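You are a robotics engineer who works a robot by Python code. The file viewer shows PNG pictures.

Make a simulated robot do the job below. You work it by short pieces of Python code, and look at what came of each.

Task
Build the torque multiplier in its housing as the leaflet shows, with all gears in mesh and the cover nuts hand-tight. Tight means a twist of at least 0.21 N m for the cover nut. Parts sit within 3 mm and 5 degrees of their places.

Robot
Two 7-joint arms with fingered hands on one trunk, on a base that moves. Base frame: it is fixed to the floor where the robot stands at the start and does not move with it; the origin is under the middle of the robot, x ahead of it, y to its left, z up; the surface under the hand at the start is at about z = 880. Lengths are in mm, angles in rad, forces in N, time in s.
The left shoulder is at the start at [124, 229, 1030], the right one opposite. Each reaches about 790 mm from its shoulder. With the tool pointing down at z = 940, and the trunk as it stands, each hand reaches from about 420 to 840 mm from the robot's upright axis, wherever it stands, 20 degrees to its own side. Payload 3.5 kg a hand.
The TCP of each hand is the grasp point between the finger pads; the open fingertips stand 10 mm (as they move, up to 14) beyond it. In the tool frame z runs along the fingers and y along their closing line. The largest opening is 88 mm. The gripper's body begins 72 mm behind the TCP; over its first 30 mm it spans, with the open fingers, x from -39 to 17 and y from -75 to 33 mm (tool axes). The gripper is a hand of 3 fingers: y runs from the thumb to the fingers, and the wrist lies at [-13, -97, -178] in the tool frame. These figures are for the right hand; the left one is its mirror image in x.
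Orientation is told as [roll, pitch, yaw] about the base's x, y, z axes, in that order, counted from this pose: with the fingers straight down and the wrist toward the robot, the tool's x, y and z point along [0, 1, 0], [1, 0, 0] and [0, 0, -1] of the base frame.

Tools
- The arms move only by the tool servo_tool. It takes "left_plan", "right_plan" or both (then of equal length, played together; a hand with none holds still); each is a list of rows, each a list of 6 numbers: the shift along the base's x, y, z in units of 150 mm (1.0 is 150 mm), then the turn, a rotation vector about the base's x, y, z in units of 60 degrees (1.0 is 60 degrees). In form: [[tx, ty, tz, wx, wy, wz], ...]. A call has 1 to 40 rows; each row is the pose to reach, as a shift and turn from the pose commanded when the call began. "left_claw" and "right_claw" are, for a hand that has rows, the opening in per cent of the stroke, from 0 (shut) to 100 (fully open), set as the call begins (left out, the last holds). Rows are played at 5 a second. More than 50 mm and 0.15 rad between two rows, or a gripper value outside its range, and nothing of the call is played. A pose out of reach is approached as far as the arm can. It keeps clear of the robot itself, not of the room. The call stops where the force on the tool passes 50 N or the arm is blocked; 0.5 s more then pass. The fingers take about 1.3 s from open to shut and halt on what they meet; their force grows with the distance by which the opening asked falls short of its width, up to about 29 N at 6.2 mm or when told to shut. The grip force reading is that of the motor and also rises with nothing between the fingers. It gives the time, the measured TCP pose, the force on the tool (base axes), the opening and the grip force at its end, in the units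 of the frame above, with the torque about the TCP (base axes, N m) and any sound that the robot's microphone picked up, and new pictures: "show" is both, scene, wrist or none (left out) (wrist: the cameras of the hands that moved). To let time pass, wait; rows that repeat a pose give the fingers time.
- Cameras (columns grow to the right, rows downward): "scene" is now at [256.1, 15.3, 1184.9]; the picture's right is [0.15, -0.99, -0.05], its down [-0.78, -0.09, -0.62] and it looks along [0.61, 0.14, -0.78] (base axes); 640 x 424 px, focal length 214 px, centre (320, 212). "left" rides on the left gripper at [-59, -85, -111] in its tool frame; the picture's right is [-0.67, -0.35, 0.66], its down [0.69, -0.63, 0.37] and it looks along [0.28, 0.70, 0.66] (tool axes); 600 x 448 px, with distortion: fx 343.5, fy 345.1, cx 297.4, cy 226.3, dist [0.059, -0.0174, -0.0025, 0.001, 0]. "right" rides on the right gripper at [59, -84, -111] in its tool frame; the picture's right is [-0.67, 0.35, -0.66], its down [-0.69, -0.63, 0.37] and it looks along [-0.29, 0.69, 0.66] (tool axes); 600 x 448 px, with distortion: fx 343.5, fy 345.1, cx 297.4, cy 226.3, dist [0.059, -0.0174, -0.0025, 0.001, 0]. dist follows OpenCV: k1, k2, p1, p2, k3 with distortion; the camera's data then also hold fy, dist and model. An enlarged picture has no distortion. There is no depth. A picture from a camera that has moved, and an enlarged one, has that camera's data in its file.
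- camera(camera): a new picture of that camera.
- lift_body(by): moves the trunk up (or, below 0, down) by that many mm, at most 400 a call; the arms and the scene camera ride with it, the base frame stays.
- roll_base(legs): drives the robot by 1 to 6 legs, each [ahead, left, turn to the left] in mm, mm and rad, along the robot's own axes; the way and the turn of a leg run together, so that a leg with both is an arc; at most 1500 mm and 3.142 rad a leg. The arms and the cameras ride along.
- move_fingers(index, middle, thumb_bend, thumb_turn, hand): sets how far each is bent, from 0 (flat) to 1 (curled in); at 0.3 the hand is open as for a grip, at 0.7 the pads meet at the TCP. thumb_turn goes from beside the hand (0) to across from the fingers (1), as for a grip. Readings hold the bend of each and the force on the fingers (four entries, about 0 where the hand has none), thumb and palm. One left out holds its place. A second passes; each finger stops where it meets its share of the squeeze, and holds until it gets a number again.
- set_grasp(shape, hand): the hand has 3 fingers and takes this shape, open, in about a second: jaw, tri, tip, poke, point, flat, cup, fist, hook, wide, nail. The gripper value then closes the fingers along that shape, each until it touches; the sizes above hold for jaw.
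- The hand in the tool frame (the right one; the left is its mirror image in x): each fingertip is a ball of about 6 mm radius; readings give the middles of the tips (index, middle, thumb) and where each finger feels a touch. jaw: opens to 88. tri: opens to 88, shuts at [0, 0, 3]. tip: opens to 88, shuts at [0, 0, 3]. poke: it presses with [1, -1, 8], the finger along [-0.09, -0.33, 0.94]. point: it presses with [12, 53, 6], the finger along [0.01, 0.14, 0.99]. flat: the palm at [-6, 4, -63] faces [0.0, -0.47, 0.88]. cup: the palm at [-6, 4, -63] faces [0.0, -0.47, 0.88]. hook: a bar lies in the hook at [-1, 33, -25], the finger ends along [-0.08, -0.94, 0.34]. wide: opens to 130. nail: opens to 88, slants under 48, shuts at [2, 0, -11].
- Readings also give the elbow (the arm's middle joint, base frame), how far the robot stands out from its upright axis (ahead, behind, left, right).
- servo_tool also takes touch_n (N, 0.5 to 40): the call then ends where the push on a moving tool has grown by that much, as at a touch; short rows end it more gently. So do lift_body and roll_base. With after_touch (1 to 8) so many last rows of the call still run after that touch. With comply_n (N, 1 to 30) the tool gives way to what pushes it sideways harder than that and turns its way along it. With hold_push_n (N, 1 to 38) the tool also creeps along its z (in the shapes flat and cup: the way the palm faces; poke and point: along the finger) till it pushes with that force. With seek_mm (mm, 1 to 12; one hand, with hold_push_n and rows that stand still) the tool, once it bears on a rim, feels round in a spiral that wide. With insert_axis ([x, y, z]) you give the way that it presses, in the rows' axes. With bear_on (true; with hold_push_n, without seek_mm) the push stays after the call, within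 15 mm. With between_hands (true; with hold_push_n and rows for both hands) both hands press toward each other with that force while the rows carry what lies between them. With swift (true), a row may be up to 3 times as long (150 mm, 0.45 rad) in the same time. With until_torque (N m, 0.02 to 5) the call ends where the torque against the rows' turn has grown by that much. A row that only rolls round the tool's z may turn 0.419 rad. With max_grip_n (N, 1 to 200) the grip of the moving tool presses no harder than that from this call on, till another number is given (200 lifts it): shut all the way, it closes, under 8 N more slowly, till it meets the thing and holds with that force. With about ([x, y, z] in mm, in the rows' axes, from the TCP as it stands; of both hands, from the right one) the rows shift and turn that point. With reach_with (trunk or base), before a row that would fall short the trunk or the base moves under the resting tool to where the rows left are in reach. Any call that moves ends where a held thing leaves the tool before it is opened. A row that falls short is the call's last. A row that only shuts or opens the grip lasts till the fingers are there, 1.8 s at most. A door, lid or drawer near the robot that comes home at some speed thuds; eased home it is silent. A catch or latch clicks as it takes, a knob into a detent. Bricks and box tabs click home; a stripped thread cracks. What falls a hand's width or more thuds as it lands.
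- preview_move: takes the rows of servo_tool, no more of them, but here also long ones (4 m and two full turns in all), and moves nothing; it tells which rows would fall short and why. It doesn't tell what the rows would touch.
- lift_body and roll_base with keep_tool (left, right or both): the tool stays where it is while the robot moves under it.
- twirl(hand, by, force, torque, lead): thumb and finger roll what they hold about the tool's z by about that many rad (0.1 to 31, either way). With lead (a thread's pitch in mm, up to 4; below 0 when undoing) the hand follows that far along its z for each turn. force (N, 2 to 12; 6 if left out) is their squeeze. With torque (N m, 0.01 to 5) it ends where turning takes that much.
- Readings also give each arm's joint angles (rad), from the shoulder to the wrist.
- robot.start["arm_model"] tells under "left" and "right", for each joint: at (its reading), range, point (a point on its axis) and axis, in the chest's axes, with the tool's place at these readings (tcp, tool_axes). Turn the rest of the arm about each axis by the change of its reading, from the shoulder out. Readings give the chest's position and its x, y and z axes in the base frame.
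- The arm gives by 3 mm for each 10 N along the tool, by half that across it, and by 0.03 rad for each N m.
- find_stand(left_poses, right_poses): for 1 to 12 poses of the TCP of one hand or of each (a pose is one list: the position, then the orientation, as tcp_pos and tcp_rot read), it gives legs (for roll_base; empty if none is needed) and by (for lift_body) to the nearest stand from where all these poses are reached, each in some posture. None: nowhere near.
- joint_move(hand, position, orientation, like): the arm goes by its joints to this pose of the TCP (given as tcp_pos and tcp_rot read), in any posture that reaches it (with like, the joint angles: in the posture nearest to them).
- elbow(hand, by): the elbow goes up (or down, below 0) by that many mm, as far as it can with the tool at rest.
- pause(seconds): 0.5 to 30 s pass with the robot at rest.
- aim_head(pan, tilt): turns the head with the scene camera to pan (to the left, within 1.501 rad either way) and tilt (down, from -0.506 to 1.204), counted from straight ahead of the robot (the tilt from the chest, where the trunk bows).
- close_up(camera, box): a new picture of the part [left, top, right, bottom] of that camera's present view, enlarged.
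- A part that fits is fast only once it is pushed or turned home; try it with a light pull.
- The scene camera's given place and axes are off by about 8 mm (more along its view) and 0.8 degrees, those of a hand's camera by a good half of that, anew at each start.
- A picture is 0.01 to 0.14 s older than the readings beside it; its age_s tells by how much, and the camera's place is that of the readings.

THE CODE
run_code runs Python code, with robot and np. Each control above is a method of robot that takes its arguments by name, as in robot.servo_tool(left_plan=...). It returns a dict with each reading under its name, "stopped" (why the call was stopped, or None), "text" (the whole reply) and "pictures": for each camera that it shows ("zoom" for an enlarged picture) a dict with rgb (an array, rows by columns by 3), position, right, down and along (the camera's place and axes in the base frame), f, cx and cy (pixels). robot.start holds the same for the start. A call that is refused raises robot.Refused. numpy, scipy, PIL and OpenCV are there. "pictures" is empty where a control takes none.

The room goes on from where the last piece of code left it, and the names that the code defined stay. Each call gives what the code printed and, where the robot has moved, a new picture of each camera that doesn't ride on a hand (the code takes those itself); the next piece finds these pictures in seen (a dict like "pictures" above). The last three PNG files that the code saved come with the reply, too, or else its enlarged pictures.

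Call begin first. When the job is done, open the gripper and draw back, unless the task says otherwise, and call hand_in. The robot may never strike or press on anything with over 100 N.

Request:
begin()

```text
The code runs in /workdir/runs/start0.
clock: 0.0
left_tcp_pos: [466.5, 147.1, 1255.8]
left_tcp_rot: [0.001, 0.002, 0.002]
left_force: [-0.2, 0.1, 0.0]
left_moment: [-0.01, 0.01, 0.03]
left_gripper_width: 87.7
left_gripper_force: 0.1
left_shape: jaw
left_bend: [0.3, 0.3, 0.3, 0.97]
left_finger forces: [0.0, 0.1, 0.0, 0.1, 0.1, 0.0]
left_fingertips: [[-4.8, 49.3, 1.6], [9.7, 50.0, 3.0], [-0.6, -50.0, 1.7]]
left_joint angles: [2.827, 1.147, -1.405, 1.456, 2.705, -2.33, 1.805]
left_elbow: [269.3, 366.0, 1256.7]
right_tcp_pos: [495.5, -247.3, 1186.7]
right_tcp_rot: [0.002, 0.002, 0.0]
right_force: [-0.1, 0.5, -0.1]
right_moment: [-0.01, 0.02, -0.02]
right_gripper_width: 87.6
right_gripper_force: 0.0
right_shape: jaw
right_bend: [0.3, 0.3, 0.3, 0.97]
right_finger forces: [0.0, 0.0, 0.0, 0.0, 0.0, 0.0]
right_fingertips: [[5.1, 49.5, 2.6], [-8.9, 49.7, 3.3], [-0.4, -50.3, 0.7]]
right_joint angles: [2.868, 1.471, -1.696, 1.688, -1.948, 1.983, -3.009]
right_elbow: [230.7, -445.1, 1216.1]
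trunk travel left (down, up): [-100.0, 355.0]
robot x, y, heading: [1.3, 1.0, -0.0]
stands out: [560.0, 241.0, 431.0, 514.0]
chest position: [72.1, 0.8, 1009.6]
chest axes: [[0.9449, 0.0001, -0.3273], [0.0, 1.0, 0.0004], [0.3273, -0.0004, 0.9449]]
head pan, tilt: [0.162, 0.574]
at 0 s; pictures: scene
```

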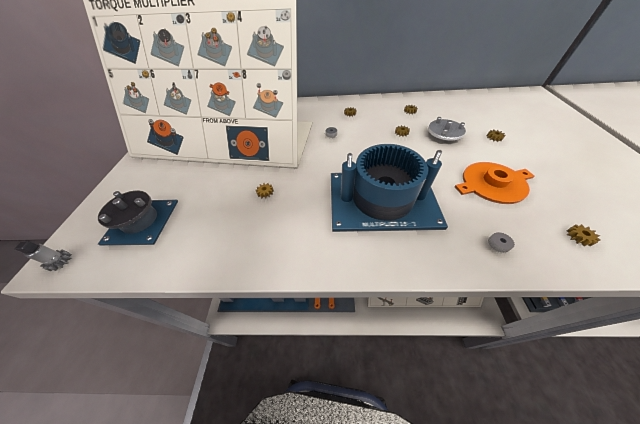

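```python
print(robot.start.keys())
print({k:v for k,v in robot.start['pictures']['scene'].items() if k!='rgb'})
print(robot.start['arm_model'])
r=robot.close_up(camera='scene',box=[85,0,305,170])
print(r['text'])
```

```text
dict_keys(['stopped', 'text', 'clock', 'left_tcp_pos', 'left_tcp_rot', 'left_force', 'left_moment', 'left_gripper_width', 'left_gripper_force', 'left_shape', 'left_bend', 'left_finger forces', 'left_fingertips', 'left_joint angles', 'left_elbow', 'right_tcp_pos', 'right_tcp_rot', 'right_force', 'right_moment', 'right_gripper_width', 'right_gripper_force', 'right_shape', 'right_bend', 'right_finger forces', 'right_fingertips', 'right_joint angles', 'right_elbow', 'trunk travel left (down, up)', 'robot x, y, heading', 'stands out', 'chest position', 'chest axes', 'head pan, tilt', 'pictures', 'arm_model'])
{'position': array([ 256.1,   15.3, 1184.9]), 'right': array([ 0.1522, -0.9869, -0.0531]), 'down': array([-0.7814, -0.0873, -0.6178]), 'along': array([ 0.6051,  0.1356, -0.7845]), 'f': 214.5, 'cx': 320.0, 'cy': 212.0, 'age_s': 0.115}
{'left': {'at': [2.82691, 1.14738, -1.40569, 1.4556, 2.70596, -2.33019, 1.80519], 'range': [[-1.15192, 2.96706], [-0.40143, 2.56563], [-2.56563, 2.56563], [0.03491, 2.51327], [-2.86234, 2.86234], [-2.86234, 2.86234], [-3.00197, 3.00197]], 'point': [[35.8, 173.4, 0.2], [41.8, 229.3, 37.3], [60.0, 277.2, 111.7], [104.6, 364.6, 300.5], [118.6, 311.3, 379.0], [136.7, 159.7, 499.3], [182.5, 159.7, 468.8]], 'axis': [[0.001, -0.9555, -0.2952], [-0.9521, -0.0912, 0.292], [-0.2017, -0.5304, -0.8234], [0.9769, -0.0486, -0.208], [-0.0931, 0.7798, -0.619], [-0.8837, 0.2001, -0.4231], [-0.8317, 0.0002, 0.5552]], 'slides': [False, False, False, False, False, False, False], 'tcp': [286.9, 146.9, 363.5], 'tool_axes': [[-0.0006, 1.0, -0.0013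], [0.9439, 0.001, 0.3301], [0.3301, -0.001, -0.9439]]}, 'right': {'at': [2.86688, 1.47079, -1.69663, 1.68843, -1.94726, 1.98252, -3.00982], 'range': [[-1.15192, 2.96706], [-0.40143, 2.56563], [-2.56563, 2.56563], [0.03491, 2.51327], [-2.86234, 2.86234], [-2.86234, 2.86234], [-3.00197, 3.00197]], 'point': [[35.7, -172.6, 0.3], [41.0, -228.4, 37.7], [50.3, -297.9, 94.7], [82.6, -442.1, 247.8], [118.9, -397.6, 324.6], [187.2, -260.5, 444.3], [233.0, -260.5, 413.8]], 'axis': [[-0.0013, -0.9552, 0.2959], [0.9635, -0.0804, -0.2553], [0.103, -0.7689, 0.631], [-0.9249, 0.1593, 0.3452], [0.3513, 0.7051, 0.6159], [0.3533, 0.8584, -0.3721], [0.8317, -0.0003, -0.5552]], 'slides': [False, False, False, False, False, False, False], 'tcp': [337.4, -247.8, 308.4], 'tool_axes': [[0.0005, 1.0, 0.0003], [0.944, -0.0006, 0.3301], [0.3301, 0.0001, -0.944]]}}
2.49 times; it has an f, cx and cy of its own
at 0 s; pictures: 002_zoom.png
```

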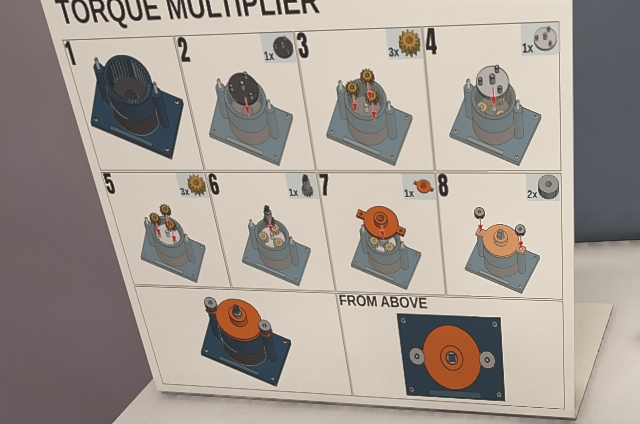

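```python
from PIL import Image
import cv2
def zoom(cam,box,name=None):
    r=robot.close_up(camera=cam,box=box)
    p=r['pictures']['zoom']
    if name: Image.fromarray(p['rgb']).save(name)
    return p
ims=[]
for b in [[100,10,200,76],[190,5,290,71],[115,62,215,128],[195,60,295,126],[135,108,225,168],[205,105,295,165]]:
    ims.append(zoom('scene',b)['rgb'])
print([i.shape for i in ims])
H=min(i.shape[0] for i in ims)
for k in range(3):
    Image.fromarray(np.hstack([ims[2*k][:H],ims[2*k+1][:H]])).save(f'leaf{k}.png')
```

```text
[(424, 640, 3), (424, 640, 3), (424, 640, 3), (424, 640, 3), (424, 640, 3), (424, 640, 3)]
at 0 s; pictures: leaf0.png, leaf1.png, leaf2.png
```

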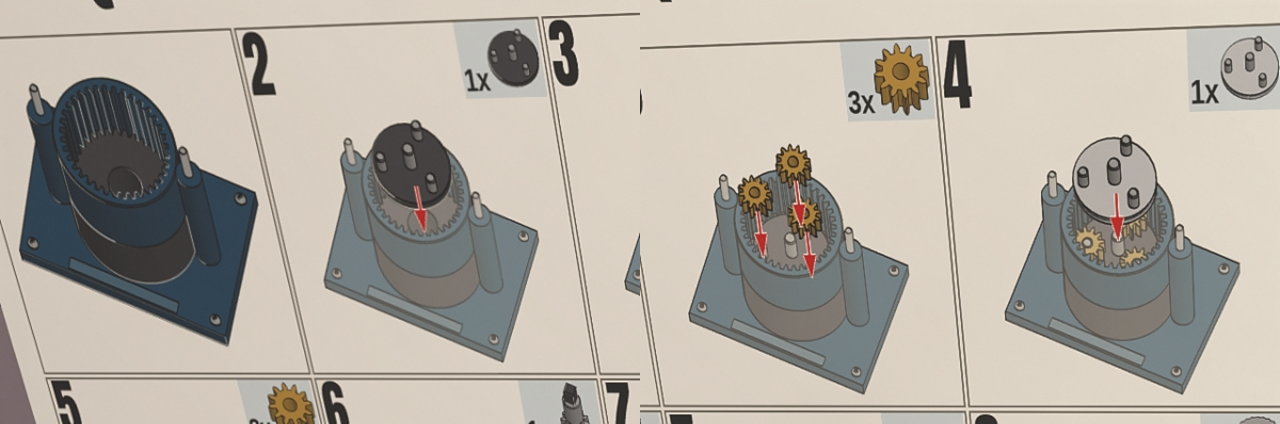

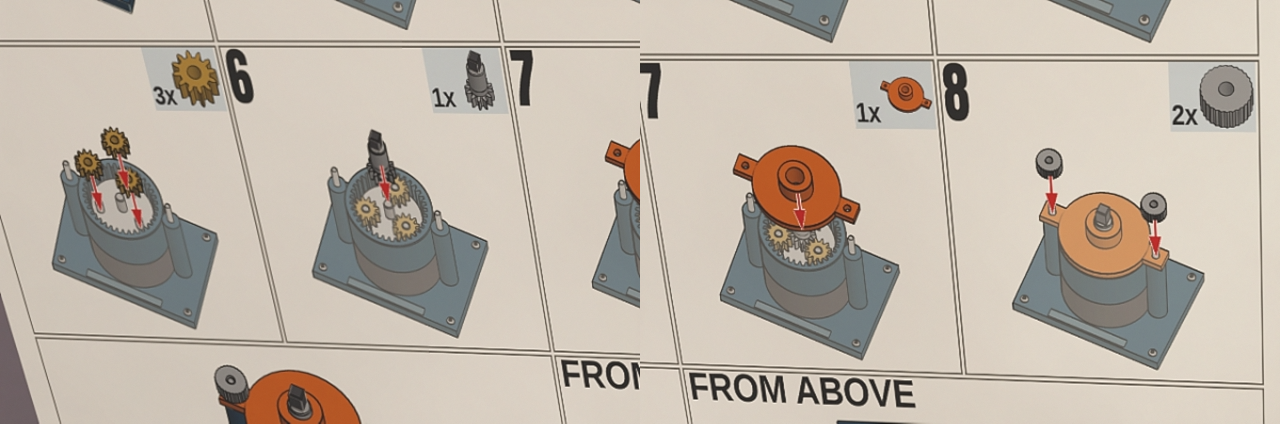

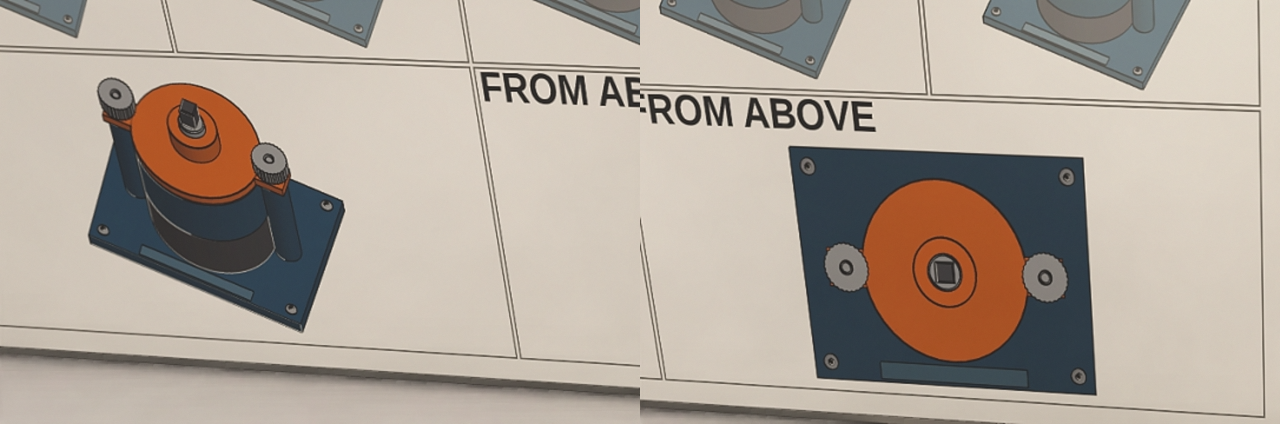

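```python
ims=[]
for b in [[320,130,470,240],[410,95,540,180],[445,145,625,265],[5,180,185,290],[315,90,425,160],[220,160,320,226]]:
    ims.append(zoom('scene',b)['rgb'])
print([i.shape for i in ims])
H=min(i.shape[0] for i in ims)
for k in range(3):
    Image.fromarray(np.hstack([ims[2*k][:H],ims[2*k+1][:H]])).save(f'leaf{k}.png')
```

```text
[(424, 640, 3), (424, 640, 3), (424, 640, 3), (424, 640, 3), (424, 640, 3), (424, 640, 3)]
at 0 s; pictures: leaf0.png, leaf1.png, leaf2.png
```

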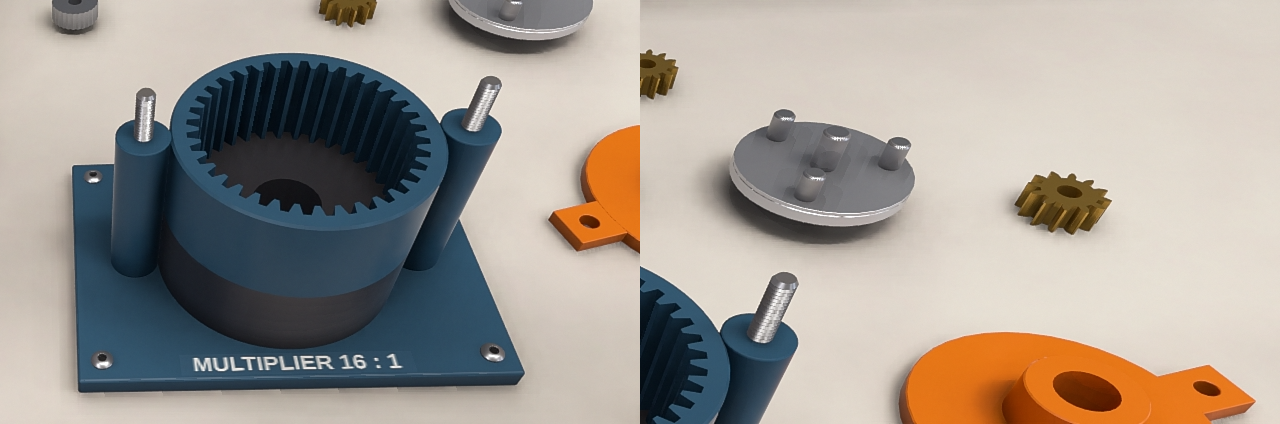

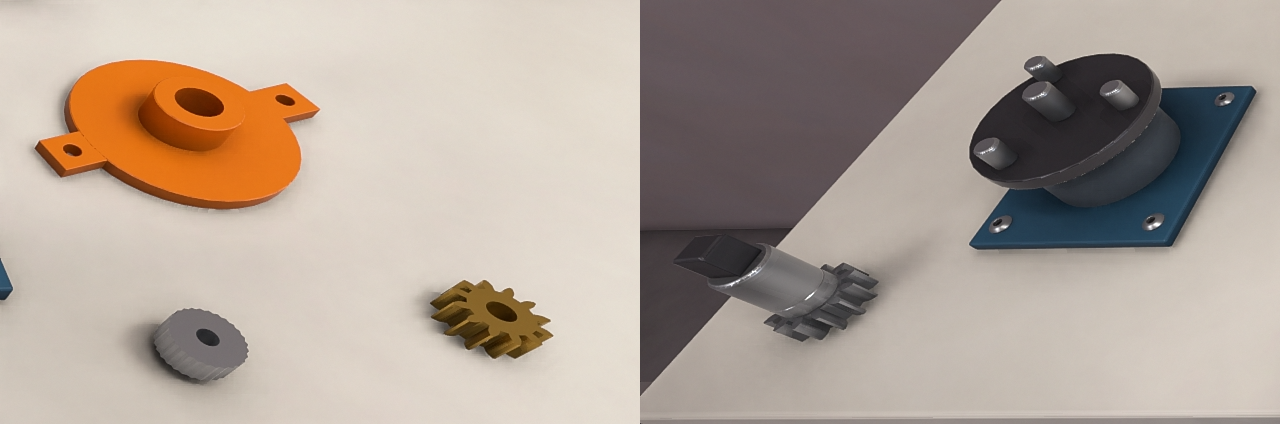

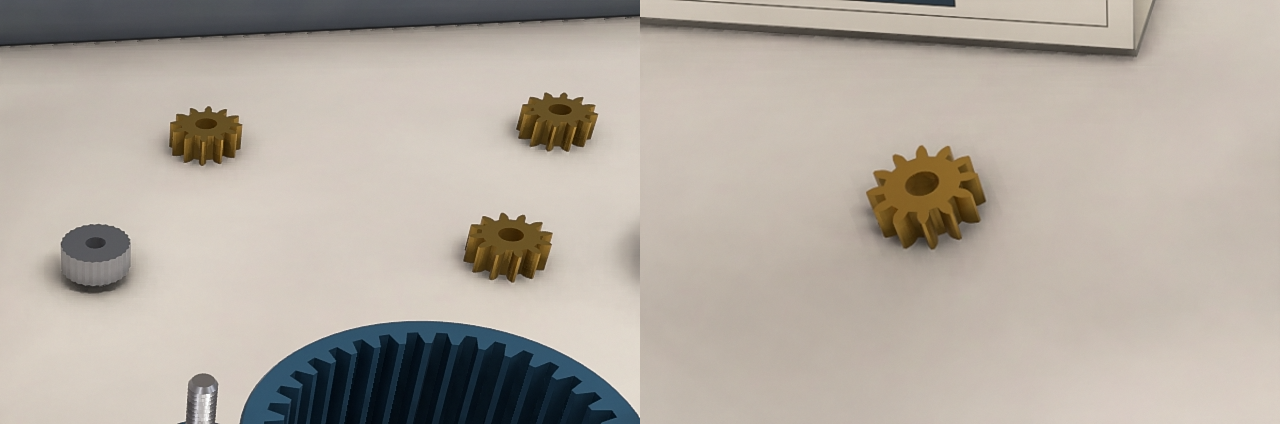

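```python
def ray(p,u,v):
    if 'dist' in p and p.get('dist') is not None:
        K=np.array([[p['f'],0,p['cx']],[0,p.get('fy',p['f']),p['cy']],[0,0,1.]])
        xy=cv2.undistortPoints(np.array([[[u,v]]],float),K,np.array(p['dist'],float))[0,0]
        x,y=xy
    else:
        x=(u-p['cx'])/p['f'];y=(v-p['cy'])/p['f']
    d=np.array(p['along'])+x*np.array(p['right'])+y*np.array(p['down'])
    return np.array(p['position'],float),d/np.linalg.norm(d)
def onz(p,u,v,z):
    o,d=ray(p,u,v); return o+d*(z-o[2])/d[2]
def proj(p,X):
    X=np.atleast_2d(X)-p['position']
    c=np.stack([X@p['right'],X@p['down'],X@p['along']],1)
    x=c[:,0]/c[:,2];y=c[:,1]/c[:,2]
    if 'dist' in p and p.get('dist') is not None:
        k1,k2,p1,p2,k3=p['dist'];r2=x*x+y*y
        s=1+k1*r2+k2*r2*r2+k3*r2**3
        x,y=x*s+2*p1*x*y+p2*(r2+2*x*x), y*s+p1*(r2+2*y*y)+2*p2*x*y
        return np.stack([x*p['f']+p['cx'],y*p.get('fy',p['f'])+p['cy']],1)
    return np.stack([x*p['f']+p['cx'],y*p['f']+p['cy']],1)
S0=robot.start['pictures']['scene']
np.set_printoptions(precision=2,suppress=True,linewidth=160)
for n,(u,v,z) in dict(g1=(264,189,890),g2=(350,111,890),g3=(411,109,890),g4=(403,130,890),g5=(496,134,890),g6=(585,234,890),nut1=(331,131,892),nut2=(503,240,892),cover=(497,182,885),c1=(447,130,897),c2=(125,208,915),sun=(55,261,890),b1=(333,229,880),b2=(447,229,880),b3=(332,174,886),ring=(392,164,945),tabl=(2,292,880),tabr=(640,285,880),tabb=(540,87,880),lf1=(130,157,880),lf2=(298,168,880),lf3=(311,121,880)).items():
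    print(n,onz(S0,u,v,z))
r=robot.camera(camera='left');print({k:v for k,v in r['pictures']['left'].items() if k!='rgb'})
Image.fromarray(r['pictures']['left']['rgb']).save('l.png')
r=robot.camera(camera='right')
Image.fromarray(r['pictures']['right']['rgb']).save('r.png')
```

```text
g1 [527.87 183.86 890.  ]
g2 [841.35  38.07 890.  ]
g3 [ 859.86 -124.05  890.  ]
g4 [755.16 -95.07 890.  ]
g5 [ 751.72 -298.66  890.  ]
g6 [ 486.28 -337.43  890.  ]
nut1 [736.21  77.67 892.  ]
nut2 [ 459.73 -215.61  892.  ]
cover [ 595.64 -254.14  885.  ]
c1 [ 749.67 -190.95  897.  ]
c2 [435.35 400.54 915.  ]
sun [337.9  473.03 890.  ]
b1 [457.4  40.4 880. ]
b2 [ 479.35 -145.32  880.  ]
b3 [587.63  57.56 886.  ]
ring [556.32 -48.33 945.  ]
tabl [284.77 525.36 880.  ]
tabr [ 416.85 -372.62  880.  ]
tabb [1030.58 -510.37  880.  ]
lf1 [609.23 558.78 880.  ]
lf2 [606.55 134.36 880.  ]
lf3 [801.35 140.76 880.  ]
{'position': array([ 382. ,   87.2, 1367.8]), 'right': array([-0.35, -0.67, -0.66]), 'down': array([-0.63,  0.68, -0.36]), 'along': array([ 0.69,  0.29, -0.66]), 'f': 343.5, 'cx': 297.4, 'cy': 226.3, 'fy': 345.1, 'dist': array([ 0.06, -0.02, -0.  ,  0.  ,  0.  ]), 'model': 'radial', 'age_s': 0.087}
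at 0 s; pictures: l.png, r.png
```

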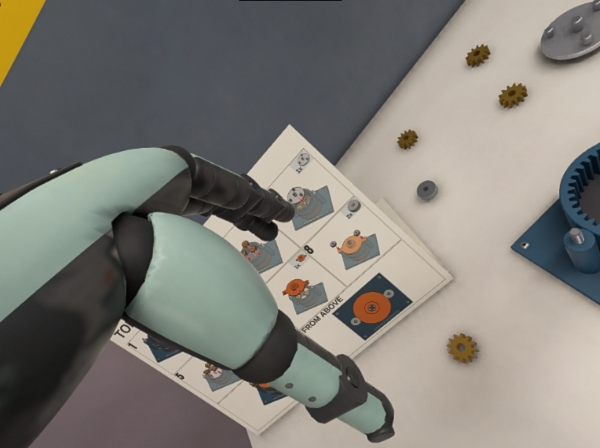

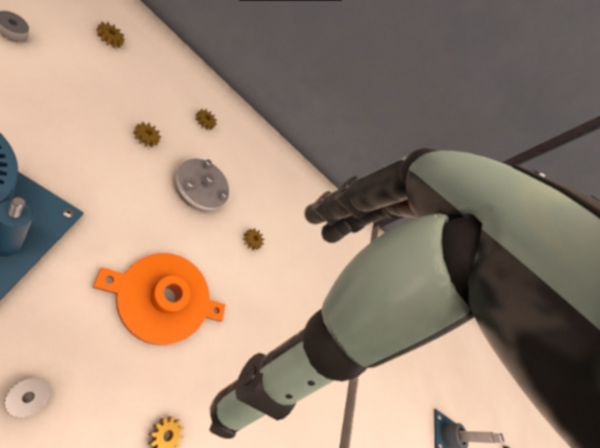

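```python
import time
ims=[]
for pan,tilt in [(0,1.2),(0.9,0.9),(-0.9,0.9),(0,0.0)]:
    r=robot.aim_head(pan=pan,tilt=tilt); ims.append(r['pictures']['scene']['rgb'])
    print({k:v for k,v in r['pictures']['scene'].items() if k!='rgb'})
    globals()[f'H{len(ims)}']=r['pictures']['scene']
Image.fromarray(np.vstack([np.hstack(ims[:2]),np.hstack(ims[2:])])).save('a.png')
r=robot.aim_head(pan=0,tilt=0.6)
print(r['text'])
```

```text
{'position': array([ 204.5,   -0.6, 1148.8]), 'right': array([-0., -1.,  0.]), 'down': array([-1.  ,  0.  , -0.04]), 'along': array([ 0.04, -0.  , -1.  ]), 'f': 214.5, 'cx': 320.0, 'cy': 212.0, 'age_s': 0.098}
{'position': array([ 203.3,   63.8, 1171.9]), 'right': array([ 0.74, -0.62, -0.26]), 'down': array([-0.66, -0.61, -0.43]), 'along': array([ 0.11,  0.49, -0.87]), 'f': 214.5, 'cx': 320.0, 'cy': 212.0, 'age_s': 0.095}
{'position': array([ 203.3,  -64.8, 1171.8]), 'right': array([-0.74, -0.62,  0.26]), 'down': array([-0.66,  0.61, -0.43]), 'along': array([ 0.11, -0.49, -0.87]), 'f': 214.5, 'cx': 320.0, 'cy': 212.0, 'age_s': 0.09}
{'position': array([ 278.9,   -0.4, 1238.8]), 'right': array([ 0., -1., -0.]), 'down': array([-0.33,  0.  , -0.94]), 'along': array([ 0.94,  0.  , -0.33]), 'f': 214.5, 'cx': 320.0, 'cy': 212.0, 'age_s': 0.086}
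clock: 8.2
left_tcp_pos: [466.4, 146.8, 1255.8]
left_tcp_rot: [0.001, 0.002, 0.002]
left_force: [-0.7, 0.5, 0.9]
left_moment: [0.01, 0.03, -0.01]
left_gripper_width: 87.7
left_gripper_force: 0.1
left_shape: jaw
left_bend: [0.3, 0.3, 0.3, 0.97]
left_finger forces: [0.0, 0.0, 0.0, 0.1, 0.1, 0.0]
left_fingertips: [[-4.8, 49.3, 1.6], [9.7, 50.0, 3.0], [-0.6, -50.0, 1.7]]
left_joint angles: [2.827, 1.147, -1.407, 1.454, 2.707, -2.332, 1.806]
left_elbow: [269.3, 366.0, 1256.7]
right_tcp_pos: [495.6, -247.1, 1186.5]
right_tcp_rot: [0.002, 0.002, 0.0]
right_force: [0.5, 0.2, 0.2]
right_moment: [0.03, 0.02, 0.0]
right_gripper_width: 87.6
right_gripper_force: 0.1
right_shape: jaw
right_bend: [0.3, 0.3, 0.3, 0.97]
right_finger forces: [0.0, 0.1, 0.0, 0.1, 0.0, 0.1]
right_fingertips: [[5.1, 49.5, 2.6], [-8.9, 49.7, 3.3], [-0.4, -50.3, 0.7]]
right_joint angles: [2.866, 1.47, -1.696, 1.688, -1.946, 1.983, -3.009]
right_elbow: [231.2, -442.0, 1215.9]
trunk travel left (down, up): [-100.0, 355.0]
robot x, y, heading: [1.3, 1.0, -0.0]
stands out: [560.0, 241.0, 430.0, 514.0]
chest position: [72.1, 0.8, 1009.6]
chest axes: [[0.9449, 0.0001, -0.3273], [0.0, 1.0, 0.0004], [0.3273, -0.0004, 0.9449]]
head pan, tilt: [0.002, 0.6]
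at 8 s; pictures: scene, a.png
```

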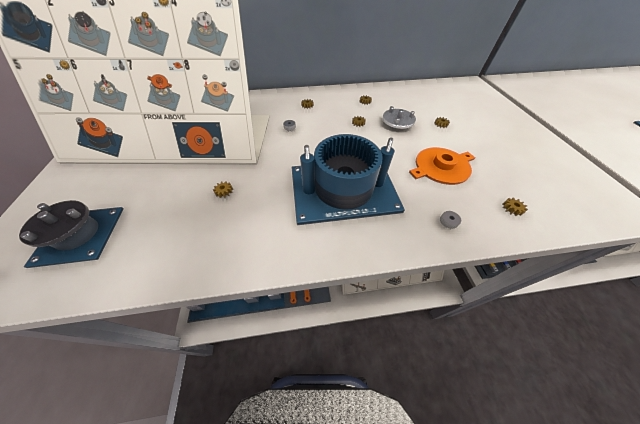

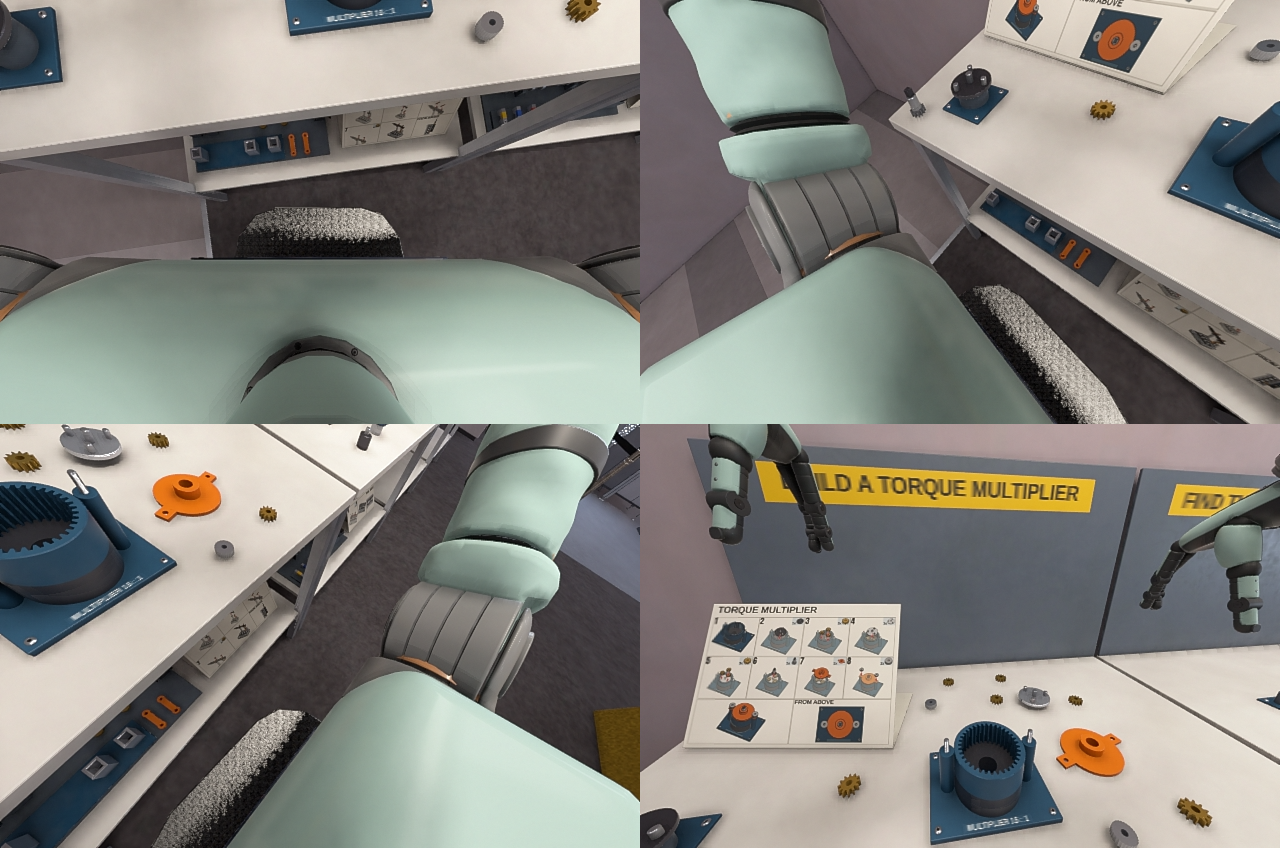

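```python
from scipy.spatial.transform import Rotation as Rot
R0=np.array([[0,1,0],[1,0,0],[0,0,-1.]]).T
def rpy2R(rpy): return Rot.from_euler('xyz',rpy).as_matrix()@R0
def R2rpy(R): return Rot.from_matrix(R@R0.T).as_euler('xyz')
LAST={}
def upd(r):
    global LAST
    if 'left_tcp_pos' in r: LAST=r
    return r
upd(r)
print(repr(r['left_tcp_pos']),repr(r['left_tcp_rot']),r['left_fingertips'])
def pose(h,r=None):
    r=r or LAST
    return np.array(r[h+'_tcp_pos'],float),rpy2R(r[h+'_tcp_rot'])
def rows_to(h,pos,R=None,step=30,astep=0.12,n=None):
    p0,Rc=pose(h)
    d=np.array(pos,float)-p0
    w=np.zeros(3) if R is None else Rot.from_matrix(R@Rc.T).as_rotvec()
    if n is None: n=int(max(1,np.ceil(np.linalg.norm(d)/step),np.ceil(np.linalg.norm(w)/astep)))
    return [list(np.r_[d*(i+1)/n/150,w*(i+1)/n/(np.pi/3)]) for i in range(n)]
def prev(h,pos,rpy):
    rows=rows_to(h,pos,rpy2R(rpy),step=50,astep=0.15)
    return robot.preview_move(**{h+'_plan':rows})['text']
for h,pos,rpy in [('left',[556,-48,930],[0,0,0]),('left',[556,-48,930],[0,0,-0.8]),('left',[556,-48,930],[0,0,-1.5]),('left',[435,400,930],[0,0,0]),('left',[338,473,930],[0,0,0]),('left',[338,473,930],[0,0,0.8]),('left',[841,38,890],[0,0,-0.3]),('right',[860,-124,890],[0,0,0]),('right',[556,-48,930],[0,0,0]),('right',[556,-48,930],[0,0,1.5]),('right',[556,-48,930],[0,0,-0.6])]:
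    print(h,pos,rpy,prev(h,pos,rpy))
```

```text
[466.4, 146.8, 1255.8] [0.001, 0.002, 0.002] [[-4.8, 49.3, 1.6], [9.7, 50.0, 3.0], [-0.6, -50.0, 1.7]]
left [556, -48, 930] [0, 0, 0] every row is in reach
left fingertips at the last pose, as now bent (base frame): [[604.0, -53.0, 929.0], [605.0, -39.0, 928.0], [505.0, -48.0, 930.0]]
left [556, -48, 930] [0, 0, -0.8] every row is in reach
left fingertips at the last pose, as now bent (base frame): [[585.0, -87.0, 929.0], [596.0, -78.0, 928.0], [520.0, -12.0, 930.0]]
left [556, -48, 930] [0, 0, -1.5] every row is in reach
left fingertips at the last pose, as now bent (base frame): [[553.0, -98.0, 929.0], [567.0, -98.0, 928.0], [551.0, 2.0, 930.0]]
left [435, 400, 930] [0, 0, 0] every row is in reach
left fingertips at the last pose, as now bent (base frame): [[483.0, 395.0, 929.0], [484.0, 409.0, 928.0], [384.0, 400.0, 930.0]]
left [338, 473, 930] [0, 0, 0] left hand would fall short: row 9, 10 (row 9: joint 2 at its end (1 is at the shoulder); short by 11.0 mm and 0.0 rad; another posture of the arm reaches the last pose; with reach_with the robot looks for a place from which the rows are in reach)
left fingertips at the last pose, as now bent (base frame): [[386.0, 468.0, 929.0], [387.0, 482.0, 928.0], [287.0, 473.0, 930.0]]
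left [338, 473, 930] [0, 0, 0.8] every row is in reach
left fingertips at the last pose, as now bent (base frame): [[375.0, 504.0, 929.0], [365.0, 515.0, 928.0], [302.0, 437.0, 930.0]]
left [841, 38, 890] [0, 0, -0.3] left hand would fall short: row 10, 11 (row 10: the arm is stretched; short by 28.0 mm and 0.017 rad; no clear posture reaches the last pose from here; it does with the base 100.0 mm ahead and 0.0 to the left; with reach_with the robot looks for a place from which the rows are in reach)
left fingertips at the last pose, as now bent (base frame): [[885.0, 18.0, 889.0], [890.0, 31.0, 888.0], [792.0, 52.0, 890.0]]
right [860, -124, 890] [0, 0, 0] right hand would fall short: row 9, 10 (row 9: joint 7 at its end (1 is at the shoulder); short by 33.0 mm and 0.0 rad; no clear posture reaches the last pose from here; it does with the base 100.0 mm ahead and 0.0 to the left; with reach_with the robot looks for a place from which the rows are in reach)
right fingertips at the last pose, as now bent (base frame): [[908.0, -120.0, 890.0], [909.0, -134.0, 889.0], [809.0, -125.0, 891.0]]
right [556, -48, 930] [0, 0, 0] every row is in reach
right fingertips at the last pose, as now bent (base frame): [[604.0, -44.0, 930.0], [605.0, -58.0, 929.0], [505.0, -49.0, 931.0]]
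right [556, -48, 930] [0, 0, 1.5] right hand would fall short: row 3, 4, 5, 6, 7, 8, 9, 10, 11 (row 3: joint 1, 7 at its end (1 is at the shoulder); short by 29.0 mm and 0.14 rad; another posture of the arm reaches the last pose; with reach_with the robot looks for a place from which the rows are in reach)
right fingertips at the last pose, as now bent (base frame): [[554.0, 0.0, 930.0], [568.0, 0.0, 929.0], [552.0, -99.0, 931.0]]
right [556, -48, 930] [0, 0, -0.6] every row is in reach
right fingertips at the last pose, as now bent (base frame): [[598.0, -73.0, 930.0], [591.0, -85.0, 929.0], [514.0, -21.0, 931.0]]
at 8 s; pictures: scene
```

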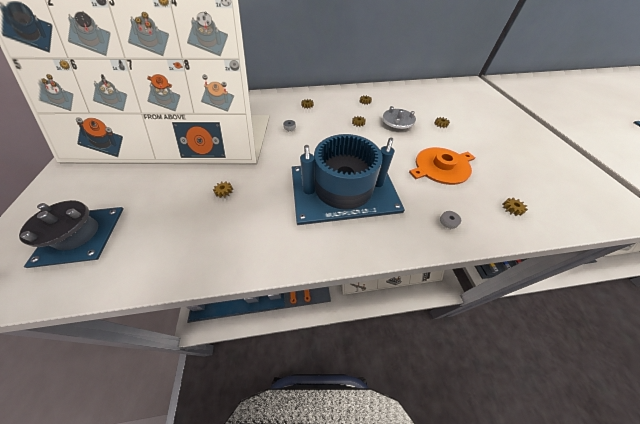

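```python
def claw(h,v,n=1,**kw):
    return upd(robot.servo_tool(**{h+'_plan':[[0]*6]*n,h+'_claw':v},**kw))
upd(robot.aim_head(pan=0.65,tilt=-0.4))
ims=[]
for sh in ['tip','nail','tri']:
    upd(robot.set_grasp(shape=sh,hand='left'))
    row=[]
    for v in [70,50,35,20,10,0]:
        r=claw('left',v)
        print(sh,v,r['left_gripper_width'],r['left_fingertips'],r['left_bend'],r['left_gripper_force'])
        if v in (35,10):
            p=robot.camera(camera='scene')['pictures']['scene']
            uv=proj(p,pose('left')[0]+[0,0,30])[0]
            row.append(zoom('scene',[int(uv[0]-90),int(uv[1]-60),int(uv[0]+90),int(uv[1]+60)])['rgb'])
            q=robot.camera(camera='left')['pictures']['left']['rgb']
            if v==35: row.append(q[:424])
    Image.fromarray(np.hstack(row)).save(sh+'.png')
```

```text
tip 70 59.9 [[-0.7, 35.9, 3.1], [6.6, -3.1, -38.8], [0.4, -38.0, 1.9]] [0.42, 0.93, 0.42, 0.99] 0.0
tip 50 43.0 [[-1.1, 27.7, 2.9], [6.7, -2.5, -39.5], [0.5, -28.8, 1.6]] [0.5, 0.93, 0.51, 1.0] 0.1
tip 35 30.0 [[-1.3, 16.7, 2.5], [7.3, -3.6, -39.8], [-0.4, -17.0, 1.0]] [0.6, 0.93, 0.57, 1.0] 0.0
tip 20 18.2 [[0.8, 14.8, 3.5], [7.4, -2.9, -38.8], [0.1, -15.4, 1.8]] [0.61, 0.93, 0.62, 1.0] 0.1
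tip 10 6.8 [[-0.8, 9.4, 3.3], [7.0, -3.0, -39.5], [0.2, -11.3, 3.8]] [0.65, 0.93, 0.67, 1.0] 0.0
tip 0 0.4 [[-2.4, 2.1, 3.3], [7.1, -2.6, -42.2], [1.7, -2.8, 2.4]] [0.71, 0.95, 0.7, 1.0] 29.0
nail 70 63.7 [[-0.6, 26.5, -1.9], [7.8, -3.5, -41.1], [-1.0, -27.6, -2.9]] [0.54, 0.94, 0.45, 1.0] 0.0
nail 50 43.0 [[-1.3, 26.5, -11.3], [7.9, -2.7, -39.4], [-0.6, -28.2, -10.5]] [0.58, 0.93, 0.38, 1.0] 0.0
nail 35 29.7 [[-0.8, 21.4, -9.8], [7.4, -3.5, -39.2], [-1.5, -21.9, -11.1]] [0.67, 0.93, 0.48, 1.0] 0.1
nail 20 17.3 [[-2.0, 15.0, -10.2], [8.1, -2.9, -40.0], [-2.1, -14.8, -12.9]] [0.72, 0.93, 0.5, 1.0] 0.1
nail 10 9.0 [[-3.4, 10.1, -10.5], [7.2, -3.8, -38.6], [-2.0, -10.2, -12.0]] [0.73, 0.93, 0.5, 1.0] 0.0
nail 0 0.1 [[-2.6, 3.3, -9.8], [7.5, -3.8, -42.3], [-2.0, -4.9, -12.5]] [0.76, 0.94, 0.55, 1.0] 28.5
tri 70 63.3 [[-6.6, 36.0, 3.6], [6.3, 36.2, 2.6], [0.2, -37.0, 2.7]] [0.42, 0.42, 0.41, 0.99] 0.1
tri 50 43.8 [[-7.3, 27.6, 2.3], [7.0, 28.2, 3.5], [-0.3, -28.5, 2.9]] [0.5, 0.5, 0.5, 1.0] 0.0
tri 35 27.9 [[-7.1, 19.4, 3.0], [6.5, 20.5, 3.1], [0.1, -19.6, 1.7]] [0.57, 0.58, 0.57, 1.0] 0.0
tri 20 16.7 [[-7.1, 13.2, 2.9], [6.9, 12.7, 2.1], [-0.1, -11.4, 2.6]] [0.65, 0.64, 0.63, 1.0] 0.1
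tri 10 8.0 [[-6.9, 7.6, 3.3], [6.8, 8.6, 2.0], [-0.1, -5.8, 1.1]] [0.69, 0.69, 0.66, 1.0] 0.0
tri 0 0.1 [[-6.6, 1.5, 2.4], [5.9, 2.0, 1.3], [0.4, -0.4, 2.2]] [0.71, 0.72, 0.72, 1.0] 29.2
at 35 s; pictures: scene, tip.png, nail.png, tri.png
```

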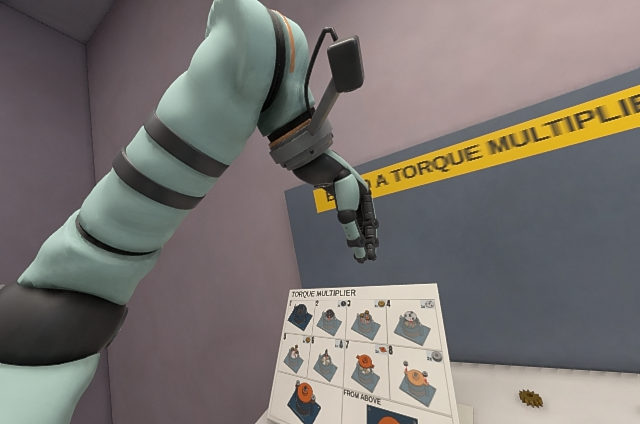

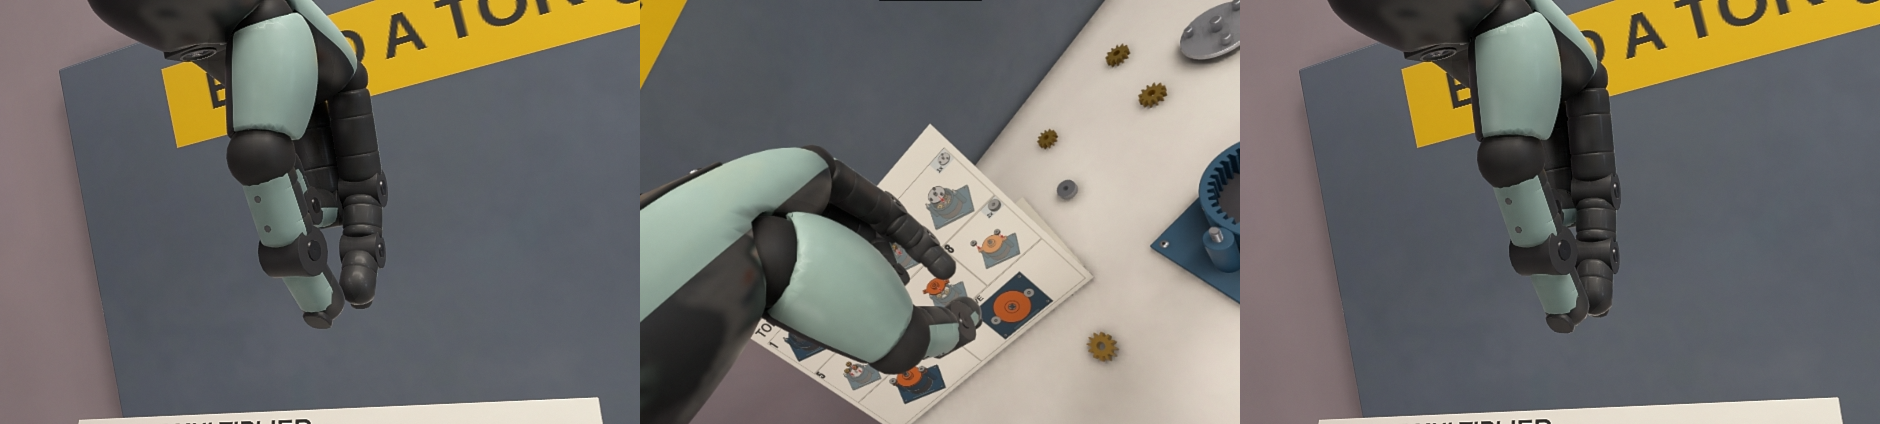

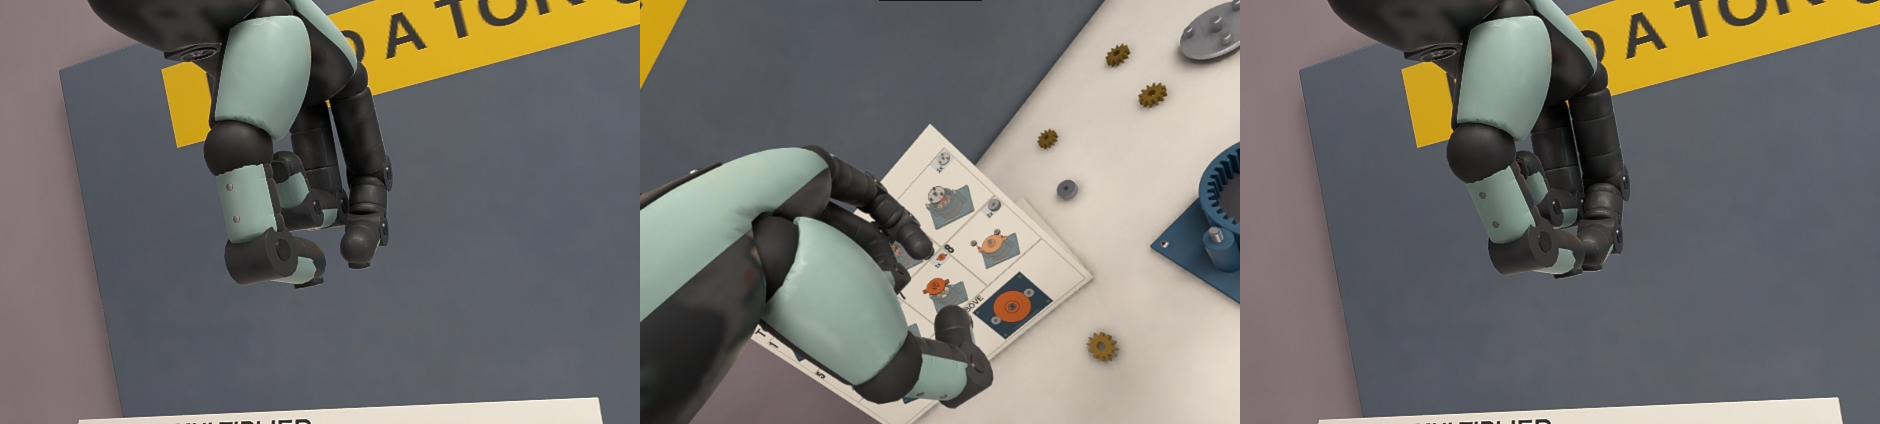

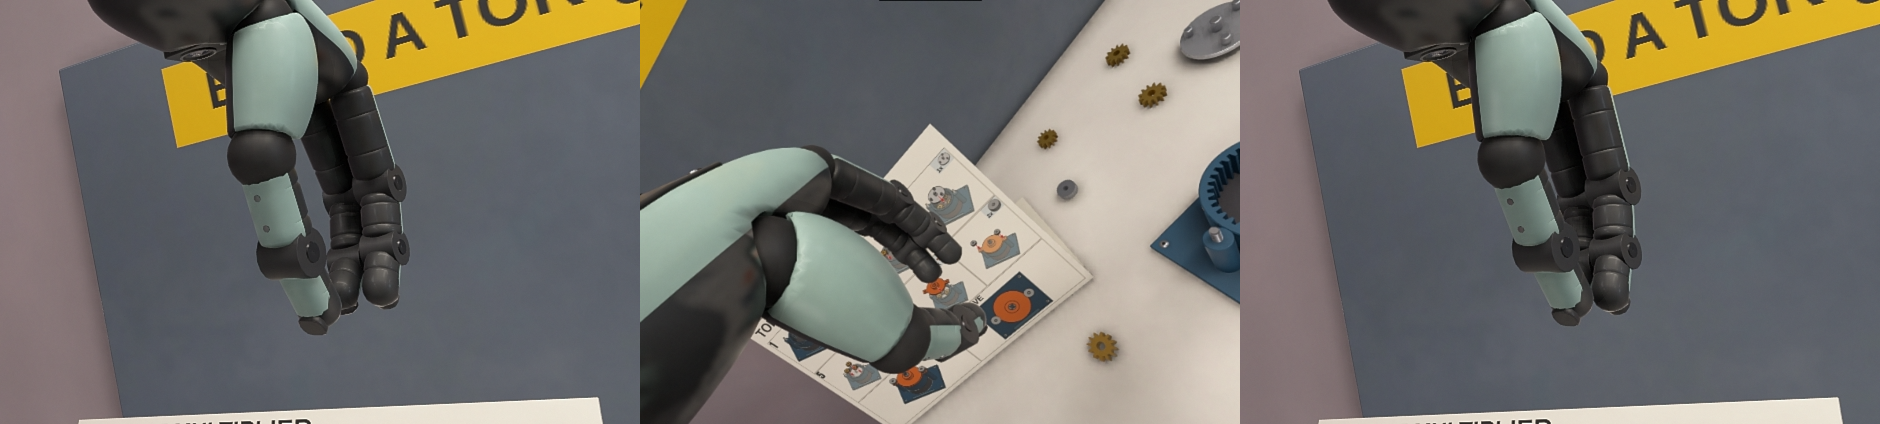

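```python
upd(robot.set_grasp(shape='tip',hand='left'))
upd(robot.set_grasp(shape='tip',hand='right'))
r=upd(robot.lift_body(by=150,keep_tool='both'))
print(r['text'])
r=upd(robot.aim_head(pan=0,tilt=0.75))
print({k:v for k,v in r['pictures']['scene'].items() if k!='rgb'})
for h,pos,rpy in [('left',[556,-48,930],[0,0,0]),('left',[556,-48,930],[0,0,-0.8]),('left',[556,-48,930],[0,0,-1.5]),('left',[556,-48,930],[0,0,0.6]),('left',[435,400,930],[0,0,0]),('left',[338,473,930],[0,0,0]),('left',[338,473,930],[0,0,0.8]),('left',[841,38,890],[0,0,-0.3]),('right',[860,-124,890],[0,0,0]),('right',[556,-48,930],[0,0,0]),('right',[556,-48,930],[0,0,1.5]),('right',[556,-48,930],[0,0,-0.6])]:
    print(h,pos,rpy,prev(h,pos,rpy).split('\n')[0])
```

```text
clock: 39.6
left_tcp_pos: [465.4, 146.1, 1256.7]
left_tcp_rot: [0.001, 0.003, 0.0]
left_force: [-0.6, 1.1, -0.4]
left_moment: [-0.03, 0.01, -0.03]
left_gripper_width: 87.3
left_gripper_force: 0.1
left_shape: tip
left_bend: [0.3, 0.93, 0.3, 0.97]
left_finger forces: [0.1, 0.0, 0.1, 0.0, 0.1, 0.0]
left_fingertips: [[-0.2, 49.5, 2.1], [6.8, -3.1, -39.2], [-0.2, -50.9, 1.5]]
left_joint angles: [2.215, 1.232, -1.367, 1.883, 2.222, -1.826, 1.728]
left_elbow: [241.3, 408.8, 1364.2]
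right_tcp_pos: [497.4, -248.9, 1185.7]
right_tcp_rot: [0.002, 0.004, 0.0]
right_force: [0.2, -0.2, 0.9]
right_moment: [0.03, -0.02, -0.01]
right_gripper_width: 86.1
right_gripper_force: 0.1
right_shape: tip
right_bend: [0.31, 0.93, 0.3, 0.97]
right_finger forces: [0.0, 0.0, 0.0, 0.0, 0.0, 0.0]
right_fingertips: [[0.4, 48.9, 1.7], [-7.8, -3.2, -40.2], [-0.4, -50.3, 0.7]]
right_joint angles: [2.304, 1.48, -1.799, 1.96, -1.927, 1.388, -2.581]
right_elbow: [192.2, -460.3, 1349.2]
trunk travel left (down, up): [-250.0, 205.0]
robot x, y, heading: [1.3, 1.0, -0.0]
stands out: [552.0, 230.0, 473.0, 536.0]
chest position: [7.6, -1.4, 1170.9]
chest axes: [[0.993, 0.0, -0.1178], [0.0, 1.0, 0.0003], [0.1178, -0.0003, 0.993]]
head pan, tilt: [0.649, -0.401]
{'position': array([ 142.4,   -0.3, 1366.4]), 'right': array([ 0., -1., -0.]), 'down': array([-0.76, -0.  , -0.65]), 'along': array([ 0.65,  0.  , -0.76]), 'f': 214.5, 'cx': 320.0, 'cy': 212.0, 'age_s': 0.104}
left [556, -48, 930] [0, 0, 0] every row is in reach
left [556, -48, 930] [0, 0, -0.8] every row is in reach
left [556, -48, 930] [0, 0, -1.5] every row is in reach
left [556, -48, 930] [0, 0, 0.6] every row is in reach
left [435, 400, 930] [0, 0, 0] every row is in reach
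left [338, 473, 930] [0, 0, 0] every row is in reach
left [338, 473, 930] [0, 0, 0.8] every row is in reach
left [841, 38, 890] [0, 0, -0.3] left hand would fall short: row 8, 9, 10, 11 (row 8: the arm is stretched; short by 6.0 mm and 0.0 rad; no clear posture reaches the last pose from here; it does with the base 100.0 mm ahead and 0.0 to the left and the trunk moved by -150.0; with reach_with the robot looks for a place from which the rows are in reach)
right [860, -124, 890] [0, 0, 0] right hand would fall short: row 7, 8, 9, 10 (row 7: joint 7 at its end (1 is at the shoulder); short by 5.0 mm and 0.0 rad; no clear posture reaches the last pose from here; it does with the base 100.0 mm ahead and 0.0 to the left and the trunk moved by -150.0; with reach_with the robot looks for a place from which the rows are in reach)
right [556, -48, 930] [0, 0, 0] every row is in reach
right [556, -48, 930] [0, 0, 1.5] right hand would fall short: row 6, 7, 8, 9, 10, 11 (row 6: joint 7 at its end (1 is at the shoulder); short by 29.0 mm and 0.14 rad; another posture of the arm reaches the last pose; with reach_with the robot looks for a place from which the rows are in reach)
right [556, -48, 930] [0, 0, -0.6] every row is in reach
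at 41 s; pictures: scene
```

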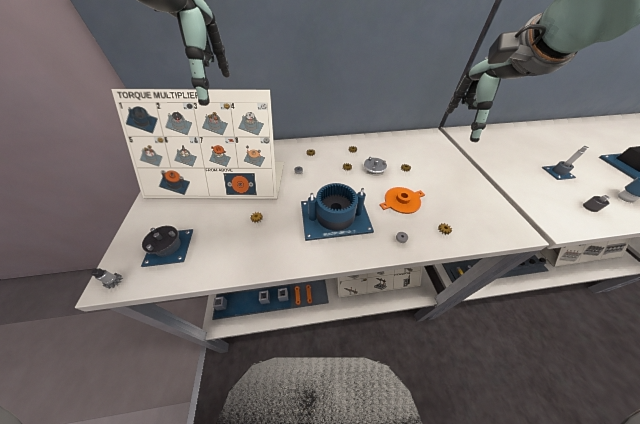

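```python
def brief(r,h):
    print(h,'t',r['clock'],'pos',r[h+'_tcp_pos'],'rot',r[h+'_tcp_rot'],'F',r[h+'_force'],'M',r[h+'_moment'],'w',r[h+'_gripper_width'],'gf',r[h+'_gripper_force'],'stop',r['stopped'])
def move(h,pos,rpy=None,step=30,astep=0.12,n=None,quiet=False,R=None,**kw):
    if rpy is not None: R=rpy2R(rpy)
    rows=rows_to(h,pos,R,step,astep,n)
    assert len(rows)<=40
    r=upd(robot.servo_tool(**{h+'_plan':rows},**kw))
    if not quiet: brief(r,h)
    if 'short' in r['text']: print([l for l in r['text'].split('\n') if 'short' in l])
    return r
def cam(c):
    return robot.camera(camera=c)['pictures'][c]
def save(p,name):
    Image.fromarray(p['rgb'] if isinstance(p,dict) else p).save(name)
def zoomat(c,X,half,p=None,name=None):
    # enlarged picture round the 3D point X; half = half width in px of the plain picture
    p=p or cam(c)
    Hh,W=p['rgb'].shape[:2]
    u,v=proj(p,np.array(X,float))[0]
    hv=half*Hh/W
    u=np.clip(u,half,W-half);v=np.clip(v,hv,Hh-hv)
    return zoom(c,[float(u-half),float(v-hv),float(u+half),float(v+hv)],name)
r=move('left',[520,0,1070],[0,0,0])
print(r['text'])
p=cam('left');save(p,'a.png')
z=zoomat('left',[556,-48,945],110,p,'b.png')
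print({k:v for k,v in z.items() if k!='rgb'})
print({k:v for k,v in p.items() if k!='rgb'})
```

```text
left t 44.0 pos [519.9, -0.7, 1068.9] rot [0.001, 0.002, 0.0] F [-0.2, -0.9, 0.5] M [-0.01, -0.01, 0.0] w 87.3 gf 0.1 stop None
clock: 44.0
left_tcp_pos: [519.9, -0.7, 1068.9]
left_tcp_rot: [0.001, 0.002, 0.0]
left_force: [-0.2, -0.9, 0.5]
left_moment: [-0.01, -0.01, 0.0]
left_gripper_width: 87.3
left_gripper_force: 0.1
left_shape: tip
left_bend: [0.3, 0.93, 0.3, 0.97]
left_finger forces: [0.0, 0.1, 0.0, 0.0, 0.0, 0.0]
left_fingertips: [[-0.2, 49.5, 2.1], [6.8, -3.1, -39.2], [-0.2, -50.9, 1.5]]
left_joint angles: [1.957, 0.705, -1.513, 1.754, 1.71, -1.583, 2.018]
left_elbow: [347.1, 287.6, 1289.7]
right_tcp_pos: [495.9, -250.5, 1185.0]
right_tcp_rot: [0.002, 0.002, 0.0]
right_force: [0.3, 0.4, 0.5]
right_moment: [0.02, -0.03, 0.0]
right_gripper_width: 86.1
right_gripper_force: 0.1
right_shape: tip
right_bend: [0.31, 0.93, 0.3, 0.97]
right_finger forces: [0.1, 0.1, 0.0, 0.0, 0.1, 0.0]
right_fingertips: [[0.4, 48.9, 1.7], [-7.8, -3.2, -40.2], [-0.4, -50.3, 0.7]]
right_joint angles: [2.306, 1.482, -1.798, 1.962, -1.927, 1.389, -2.58]
right_elbow: [189.2, -459.8, 1347.2]
left joints allow a turn about the tool's z of: [2.443, -1.222]
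trunk travel left (down, up): [-250.0, 205.0]
robot x, y, heading: [1.3, 1.0, -0.0]
stands out: [577.0, 230.0, 346.0, 537.0]
chest position: [8.2, -1.2, 1171.4]
chest axes: [[0.993, 0.0001, -0.118], [0.0, 1.0, 0.001], [0.118, -0.001, 0.993]]
head pan, tilt: [0.002, 0.749]
{'position': array([ 434.9,  -58.9, 1180. ]), 'right': array([-0.35, -0.67, -0.65]), 'down': array([-0.63,  0.69, -0.36]), 'along': array([ 0.69,  0.29, -0.66]), 'f': 942.0, 'cx': -98.7, 'cy': 159.3, 'age_s': 0.101}
{'position': array([ 434.9,  -58.9, 1180. ]), 'right': array([-0.35, -0.67, -0.65]), 'down': array([-0.63,  0.69, -0.36]), 'along': array([ 0.69,  0.29, -0.66]), 'f': 343.5, 'cx': 297.4, 'cy': 226.3, 'fy': 345.1, 'dist': array([ 0.06, -0.02, -0.  ,  0.  ,  0.  ]), 'model': 'radial', 'age_s': 0.101}
at 44 s; pictures: scene, a.png, b.png
```

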